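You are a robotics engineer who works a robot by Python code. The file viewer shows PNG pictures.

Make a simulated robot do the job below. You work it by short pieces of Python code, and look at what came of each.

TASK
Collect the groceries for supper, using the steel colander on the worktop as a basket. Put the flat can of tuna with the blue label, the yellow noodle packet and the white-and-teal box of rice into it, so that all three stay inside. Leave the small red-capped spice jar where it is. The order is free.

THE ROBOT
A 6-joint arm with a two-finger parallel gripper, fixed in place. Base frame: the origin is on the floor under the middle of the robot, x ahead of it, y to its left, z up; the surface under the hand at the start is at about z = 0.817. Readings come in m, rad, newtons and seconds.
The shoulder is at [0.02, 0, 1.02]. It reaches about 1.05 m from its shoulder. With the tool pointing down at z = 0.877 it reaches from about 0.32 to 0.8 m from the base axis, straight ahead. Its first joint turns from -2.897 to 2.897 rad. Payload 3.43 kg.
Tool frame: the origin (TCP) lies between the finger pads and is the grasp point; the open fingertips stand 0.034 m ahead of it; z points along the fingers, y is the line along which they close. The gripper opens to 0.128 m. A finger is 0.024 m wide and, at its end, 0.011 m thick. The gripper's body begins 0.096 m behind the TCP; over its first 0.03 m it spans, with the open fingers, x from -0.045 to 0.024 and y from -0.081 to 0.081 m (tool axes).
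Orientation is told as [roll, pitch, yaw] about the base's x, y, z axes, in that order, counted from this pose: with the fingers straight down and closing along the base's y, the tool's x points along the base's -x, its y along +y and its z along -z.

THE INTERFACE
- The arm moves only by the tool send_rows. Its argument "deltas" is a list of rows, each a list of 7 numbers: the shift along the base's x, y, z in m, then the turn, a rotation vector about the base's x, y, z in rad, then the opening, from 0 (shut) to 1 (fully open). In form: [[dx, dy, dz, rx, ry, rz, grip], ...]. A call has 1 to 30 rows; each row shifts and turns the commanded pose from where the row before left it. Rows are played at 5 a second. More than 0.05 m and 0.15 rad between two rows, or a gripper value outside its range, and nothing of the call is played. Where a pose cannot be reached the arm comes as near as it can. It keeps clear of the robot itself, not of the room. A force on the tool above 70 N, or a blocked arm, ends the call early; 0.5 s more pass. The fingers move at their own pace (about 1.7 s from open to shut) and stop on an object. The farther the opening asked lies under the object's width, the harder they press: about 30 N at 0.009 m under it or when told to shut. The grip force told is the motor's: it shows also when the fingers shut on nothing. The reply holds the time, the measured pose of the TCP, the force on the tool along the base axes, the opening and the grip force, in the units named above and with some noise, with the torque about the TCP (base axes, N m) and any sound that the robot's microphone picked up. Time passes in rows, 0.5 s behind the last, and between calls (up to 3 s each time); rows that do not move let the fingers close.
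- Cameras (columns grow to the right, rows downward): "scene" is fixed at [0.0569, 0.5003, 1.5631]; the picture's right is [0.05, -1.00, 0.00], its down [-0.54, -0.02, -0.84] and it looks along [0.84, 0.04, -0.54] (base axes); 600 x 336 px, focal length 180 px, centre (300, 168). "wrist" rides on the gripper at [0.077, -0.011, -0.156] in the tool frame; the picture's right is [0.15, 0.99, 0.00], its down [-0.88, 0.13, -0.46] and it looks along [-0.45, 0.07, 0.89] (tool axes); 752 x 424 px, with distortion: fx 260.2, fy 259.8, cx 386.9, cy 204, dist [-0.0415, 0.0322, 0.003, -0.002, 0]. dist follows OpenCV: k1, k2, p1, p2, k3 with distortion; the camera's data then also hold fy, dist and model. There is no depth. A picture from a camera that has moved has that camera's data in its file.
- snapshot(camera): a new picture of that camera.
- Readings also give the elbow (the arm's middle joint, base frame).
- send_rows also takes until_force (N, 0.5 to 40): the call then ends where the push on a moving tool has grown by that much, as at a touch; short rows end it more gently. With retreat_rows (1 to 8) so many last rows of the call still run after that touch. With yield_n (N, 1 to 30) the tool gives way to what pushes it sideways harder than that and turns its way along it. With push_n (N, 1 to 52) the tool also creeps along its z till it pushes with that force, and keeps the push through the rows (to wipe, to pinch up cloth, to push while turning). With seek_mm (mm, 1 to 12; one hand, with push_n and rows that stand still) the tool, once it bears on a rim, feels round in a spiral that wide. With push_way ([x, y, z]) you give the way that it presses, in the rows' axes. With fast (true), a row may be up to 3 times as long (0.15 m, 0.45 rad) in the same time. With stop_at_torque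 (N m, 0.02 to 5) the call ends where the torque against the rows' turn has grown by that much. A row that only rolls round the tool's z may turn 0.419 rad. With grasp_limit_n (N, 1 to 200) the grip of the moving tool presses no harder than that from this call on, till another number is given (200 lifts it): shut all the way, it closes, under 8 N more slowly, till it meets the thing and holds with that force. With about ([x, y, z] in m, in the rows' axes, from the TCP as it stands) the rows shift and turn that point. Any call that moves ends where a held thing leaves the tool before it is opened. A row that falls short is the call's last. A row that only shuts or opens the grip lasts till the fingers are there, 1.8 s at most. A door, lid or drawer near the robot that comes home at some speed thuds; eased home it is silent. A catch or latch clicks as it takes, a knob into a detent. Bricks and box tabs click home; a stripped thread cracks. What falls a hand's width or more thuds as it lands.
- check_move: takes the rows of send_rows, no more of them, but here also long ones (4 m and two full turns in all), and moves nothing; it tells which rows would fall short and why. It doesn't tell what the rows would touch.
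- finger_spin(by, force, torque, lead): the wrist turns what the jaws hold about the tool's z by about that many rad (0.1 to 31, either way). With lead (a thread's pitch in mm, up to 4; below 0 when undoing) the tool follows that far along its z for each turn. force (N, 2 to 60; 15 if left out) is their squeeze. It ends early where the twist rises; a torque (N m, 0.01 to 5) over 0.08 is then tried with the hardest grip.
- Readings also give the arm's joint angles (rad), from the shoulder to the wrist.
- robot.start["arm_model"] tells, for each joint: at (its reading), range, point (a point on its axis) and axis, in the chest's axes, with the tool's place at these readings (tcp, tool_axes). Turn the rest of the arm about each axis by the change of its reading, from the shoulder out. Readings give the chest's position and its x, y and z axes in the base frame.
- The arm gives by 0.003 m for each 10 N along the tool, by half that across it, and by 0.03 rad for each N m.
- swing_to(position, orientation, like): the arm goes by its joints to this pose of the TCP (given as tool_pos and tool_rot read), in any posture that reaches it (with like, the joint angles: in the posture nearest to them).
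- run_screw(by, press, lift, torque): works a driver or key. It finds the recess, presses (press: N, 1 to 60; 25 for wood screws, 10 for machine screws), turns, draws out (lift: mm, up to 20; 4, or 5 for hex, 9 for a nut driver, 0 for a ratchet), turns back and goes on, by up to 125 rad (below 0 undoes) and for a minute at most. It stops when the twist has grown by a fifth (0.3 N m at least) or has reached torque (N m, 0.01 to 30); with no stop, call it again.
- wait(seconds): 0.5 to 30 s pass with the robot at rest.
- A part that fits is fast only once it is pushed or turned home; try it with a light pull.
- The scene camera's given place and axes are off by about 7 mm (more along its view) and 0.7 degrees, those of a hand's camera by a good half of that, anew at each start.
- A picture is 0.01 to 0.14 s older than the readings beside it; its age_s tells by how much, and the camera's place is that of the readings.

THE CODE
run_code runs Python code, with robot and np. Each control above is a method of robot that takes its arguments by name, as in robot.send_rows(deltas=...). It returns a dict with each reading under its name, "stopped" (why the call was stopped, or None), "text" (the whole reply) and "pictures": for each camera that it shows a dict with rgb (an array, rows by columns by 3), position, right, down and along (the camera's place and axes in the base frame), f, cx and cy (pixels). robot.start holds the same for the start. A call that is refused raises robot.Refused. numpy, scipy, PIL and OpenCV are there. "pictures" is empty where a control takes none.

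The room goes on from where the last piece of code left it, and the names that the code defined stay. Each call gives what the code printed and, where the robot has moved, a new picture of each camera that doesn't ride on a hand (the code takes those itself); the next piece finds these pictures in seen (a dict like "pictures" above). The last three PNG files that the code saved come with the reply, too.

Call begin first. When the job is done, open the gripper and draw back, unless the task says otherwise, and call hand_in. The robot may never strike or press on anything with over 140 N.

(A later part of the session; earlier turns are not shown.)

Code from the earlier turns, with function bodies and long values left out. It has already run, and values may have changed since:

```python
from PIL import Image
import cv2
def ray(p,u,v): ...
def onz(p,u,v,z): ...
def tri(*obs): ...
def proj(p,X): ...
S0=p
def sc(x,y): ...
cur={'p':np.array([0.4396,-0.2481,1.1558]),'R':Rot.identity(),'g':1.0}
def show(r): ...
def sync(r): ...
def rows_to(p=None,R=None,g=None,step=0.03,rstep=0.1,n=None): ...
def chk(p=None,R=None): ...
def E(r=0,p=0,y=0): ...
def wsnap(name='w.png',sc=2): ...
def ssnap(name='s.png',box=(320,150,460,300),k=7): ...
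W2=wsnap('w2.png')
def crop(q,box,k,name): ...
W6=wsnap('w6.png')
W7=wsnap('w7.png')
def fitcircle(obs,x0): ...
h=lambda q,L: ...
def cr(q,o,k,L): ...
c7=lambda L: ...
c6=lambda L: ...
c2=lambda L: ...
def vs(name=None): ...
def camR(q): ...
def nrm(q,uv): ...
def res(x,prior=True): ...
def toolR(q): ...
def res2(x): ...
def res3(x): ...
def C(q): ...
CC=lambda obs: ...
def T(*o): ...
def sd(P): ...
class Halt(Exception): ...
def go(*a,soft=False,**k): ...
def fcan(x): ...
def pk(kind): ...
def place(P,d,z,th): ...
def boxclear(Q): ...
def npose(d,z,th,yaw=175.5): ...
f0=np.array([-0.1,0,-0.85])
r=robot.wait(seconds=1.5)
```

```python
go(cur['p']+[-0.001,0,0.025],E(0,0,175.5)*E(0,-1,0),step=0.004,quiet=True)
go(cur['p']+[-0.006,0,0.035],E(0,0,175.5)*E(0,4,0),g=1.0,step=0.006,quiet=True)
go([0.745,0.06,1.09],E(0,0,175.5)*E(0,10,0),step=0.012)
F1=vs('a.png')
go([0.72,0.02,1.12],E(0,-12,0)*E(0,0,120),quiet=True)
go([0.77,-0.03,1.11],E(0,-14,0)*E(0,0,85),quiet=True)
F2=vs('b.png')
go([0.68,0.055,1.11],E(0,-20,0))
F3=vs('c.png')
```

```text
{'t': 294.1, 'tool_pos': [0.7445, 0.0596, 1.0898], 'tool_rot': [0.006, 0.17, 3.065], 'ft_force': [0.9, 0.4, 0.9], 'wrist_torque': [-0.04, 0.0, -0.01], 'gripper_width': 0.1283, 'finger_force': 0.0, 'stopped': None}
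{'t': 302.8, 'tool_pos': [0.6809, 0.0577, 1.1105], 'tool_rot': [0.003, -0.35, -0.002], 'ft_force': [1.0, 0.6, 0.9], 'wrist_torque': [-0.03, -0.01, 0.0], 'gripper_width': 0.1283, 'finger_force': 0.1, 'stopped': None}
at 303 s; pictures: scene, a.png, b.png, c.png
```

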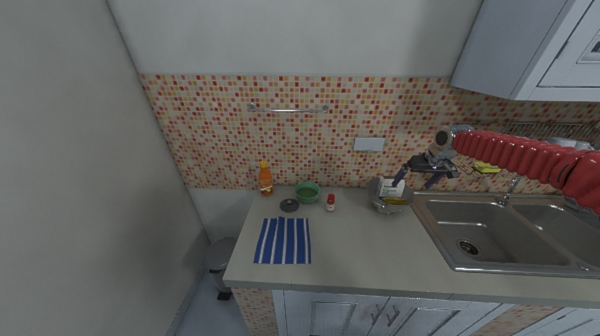

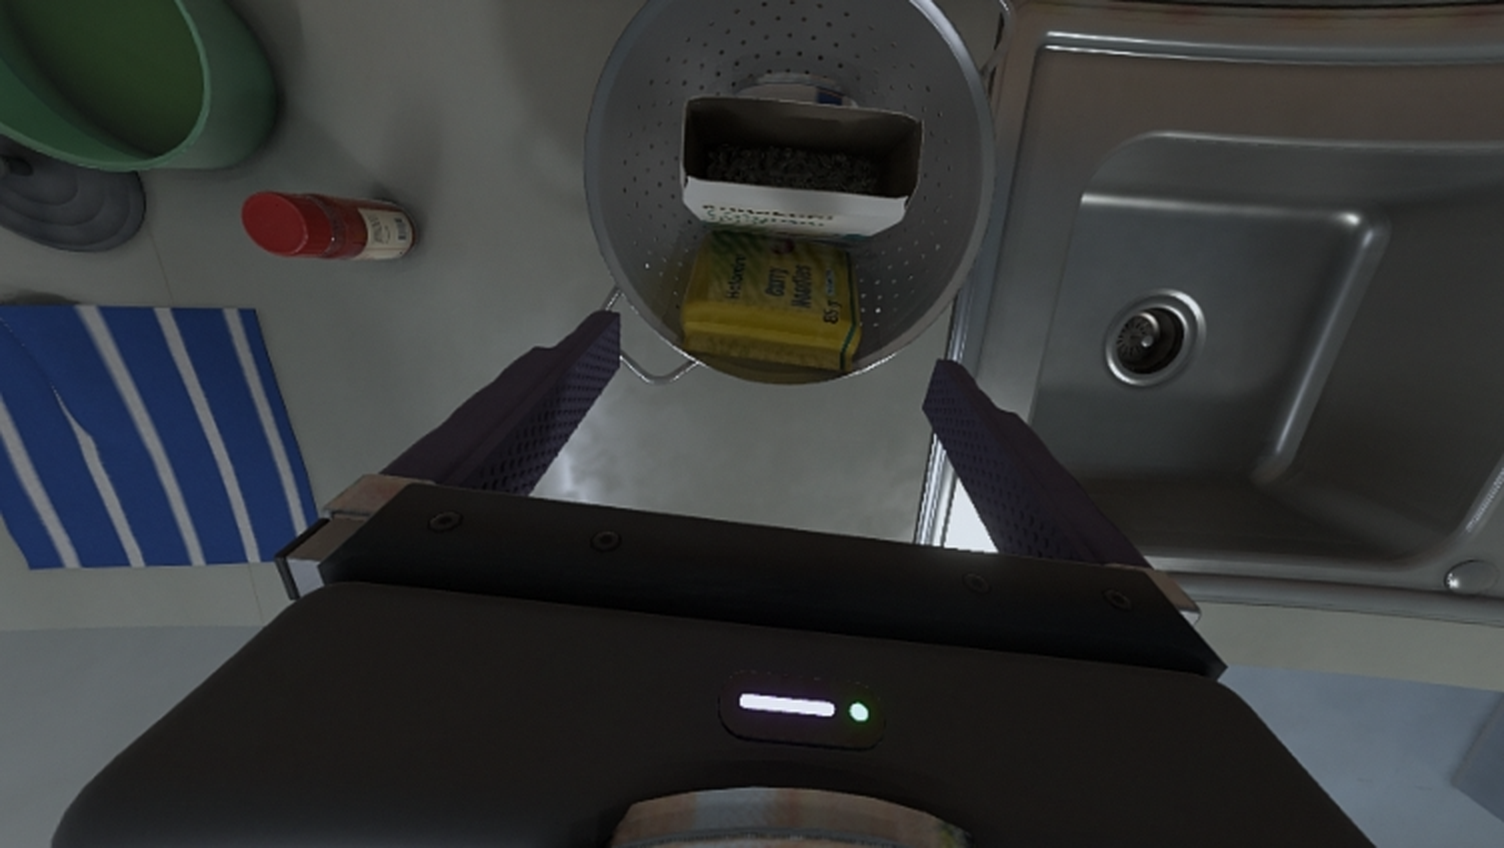

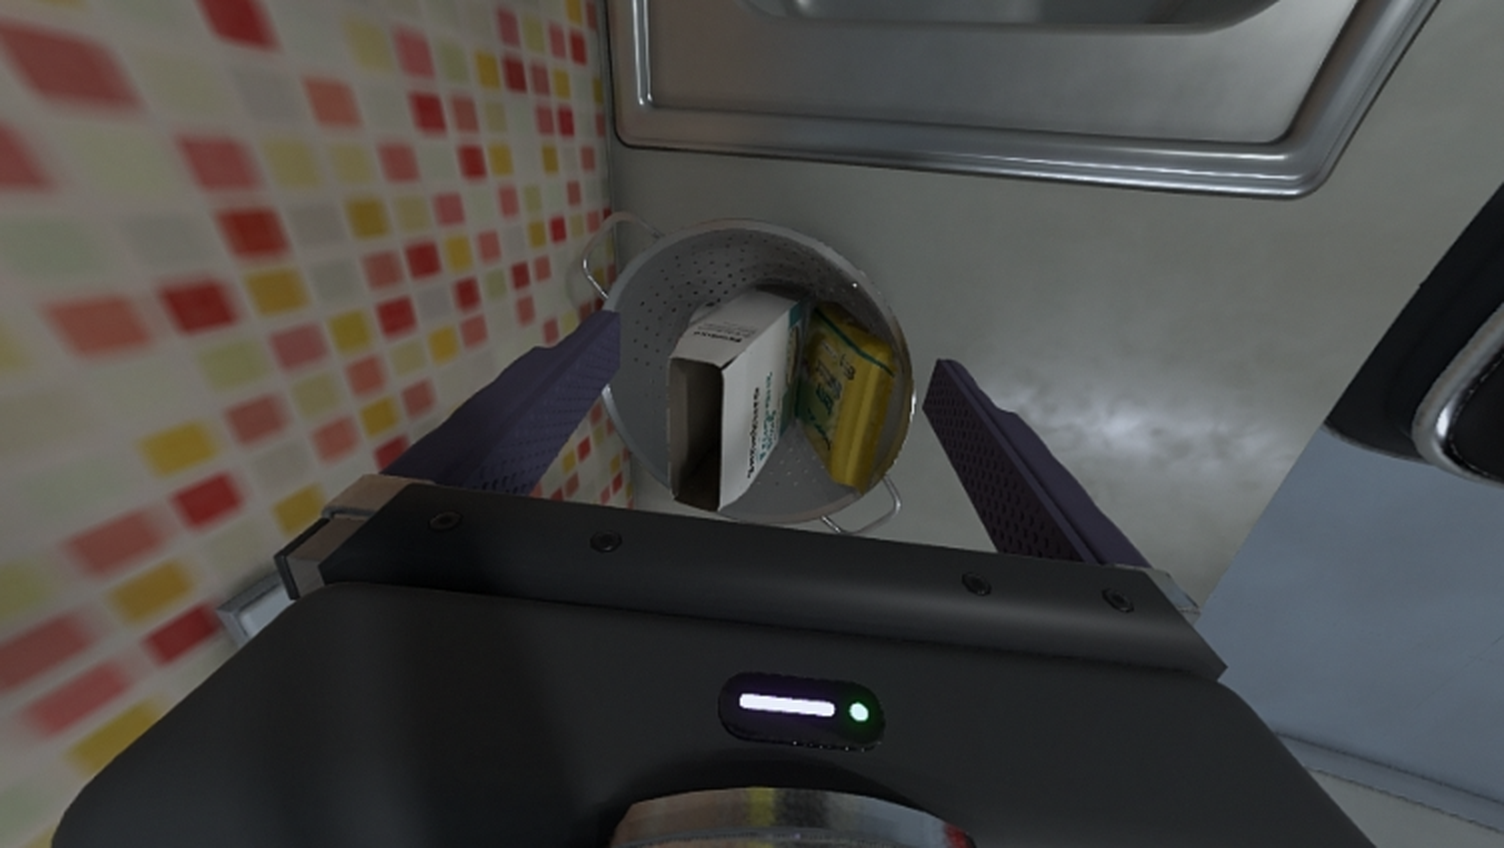

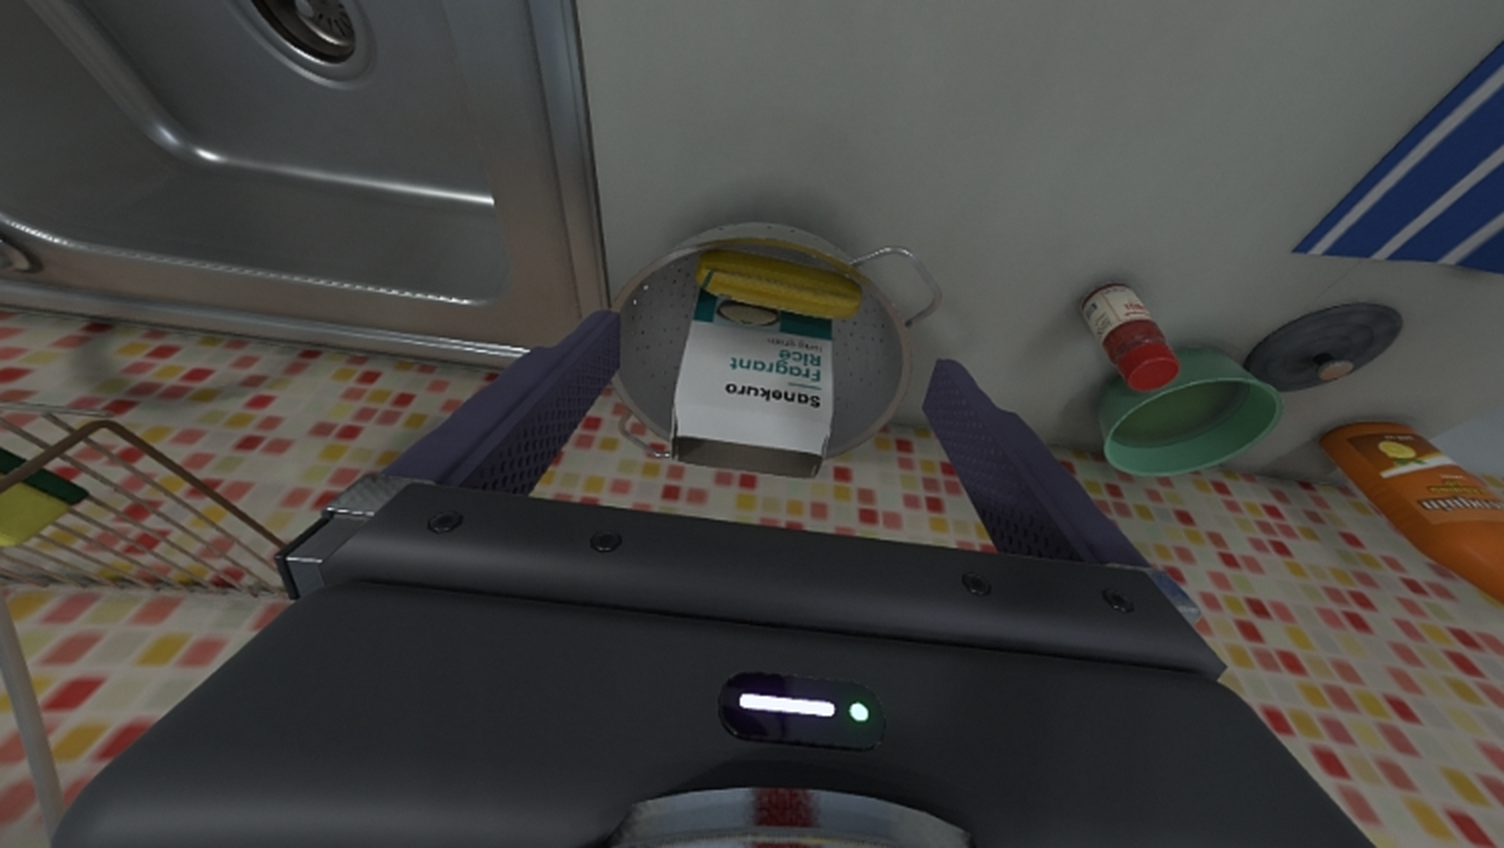

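```python
r=robot.wait(seconds=10); show(r)
F4=vs()
d=np.abs(cv2.GaussianBlur(F4['rgb'],(5,5),0).astype(float)-cv2.GaussianBlur(F3['rgb'],(5,5),0))[105:245,300:480]; print('change in colander area',d.mean().round(2),d.max())
print('box top',T((F3,672,434),(F2,722,367),(F1,908,199)),' handle',T((F3,897,249),(F1,655,383)),' cap',T((F3,1152,372),(F1,274,223)),'cap before',T((W2,1100,396),(W6,1146,338),(W7,1260,330)))
go([0.50,0.10,1.16],E(0,0,0),quiet=True)
F5=vs('b.png')
go([0.44,-0.2,1.16])
S9=robot.snapshot(camera='scene')['pictures']['scene']
Image.fromarray(np.vstack([S0['rgb'][150:300,215:465],S9['rgb'][150:300,215:465]])).resize((1000,1200),Image.LANCZOS).save('s.png')
```

```text
{'t': 313.4, 'tool_pos': [0.681, 0.0575, 1.1107], 'tool_rot': [0.005, -0.35, 0.0], 'ft_force': [0.0, 0.0, 0.0], 'wrist_torque': [0.0, 0.01, 0.0], 'gripper_width': 0.1283, 'finger_force': 0.0, 'stopped': None}
change in colander area 10.14 19.0
box top (array([0.8237, 0.0039, 1.0154]), [0.0016, 0.0007, 0.0012])  handle (array([0.7077, 0.1323, 0.9367]), [0.002, 0.002])  cap (array([0.7912, 0.376 , 0.9129]), [0.0002, 0.0002]) cap before (array([0.7875, 0.3691, 0.9219]), [0.0004, 0.0014, 0.0018])
{'t': 319.6, 'tool_pos': [0.4416, -0.1978, 1.16], 'tool_rot': [0.006, 0.003, 0.0], 'ft_force': [0.3, -0.9, 0.4], 'wrist_torque': [0.01, -0.01, -0.01], 'gripper_width': 0.1283, 'finger_force': 0.1, 'stopped': None}
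at 320 s; pictures: scene, b.png, s.png
```

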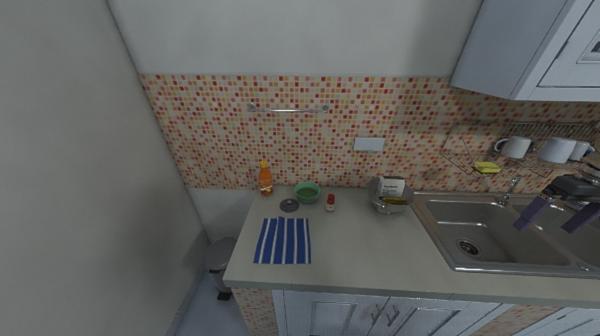

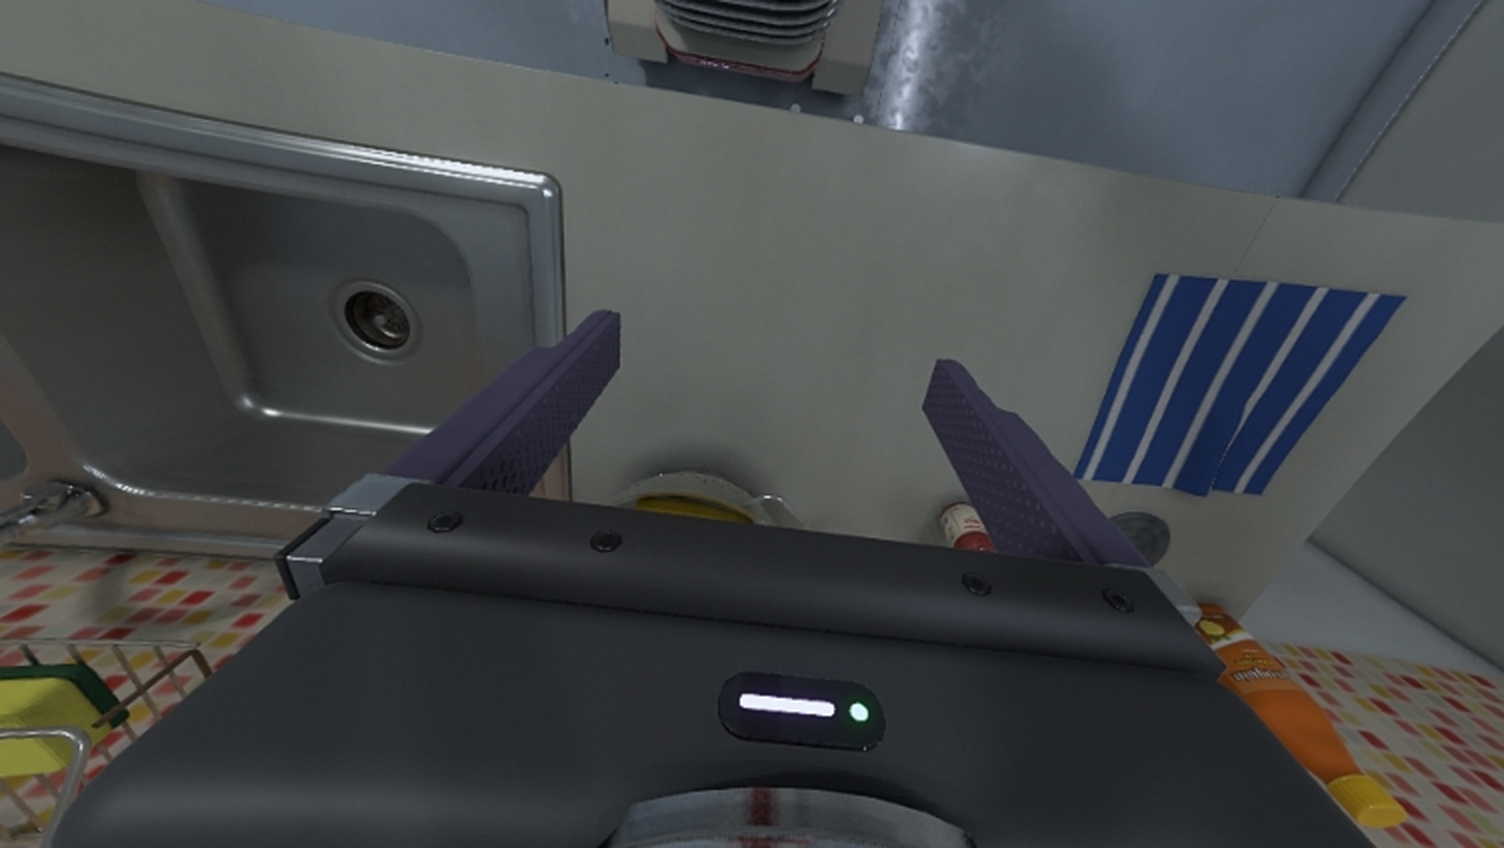

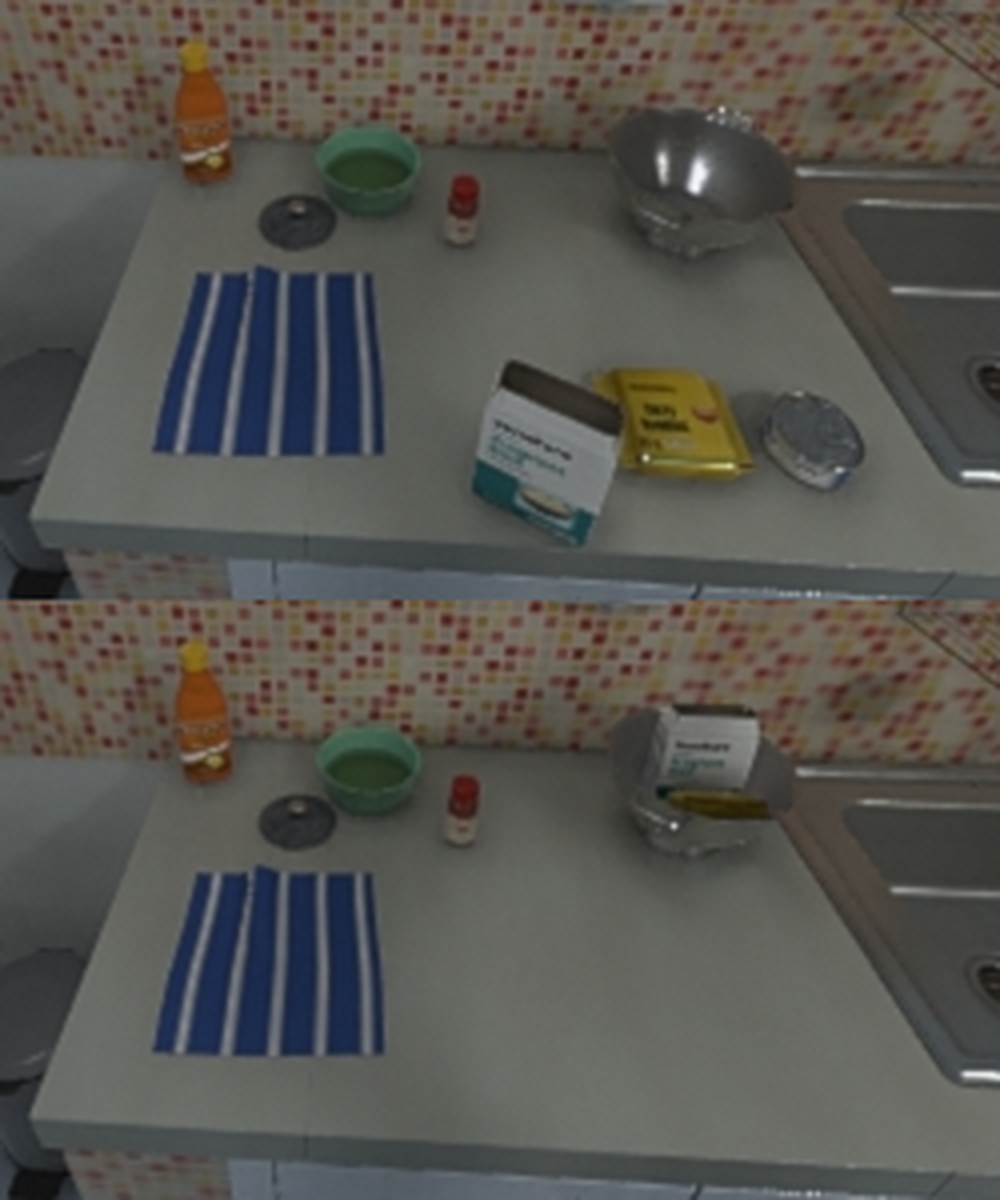

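Request:
hand_in()

```text
Handed in.
```

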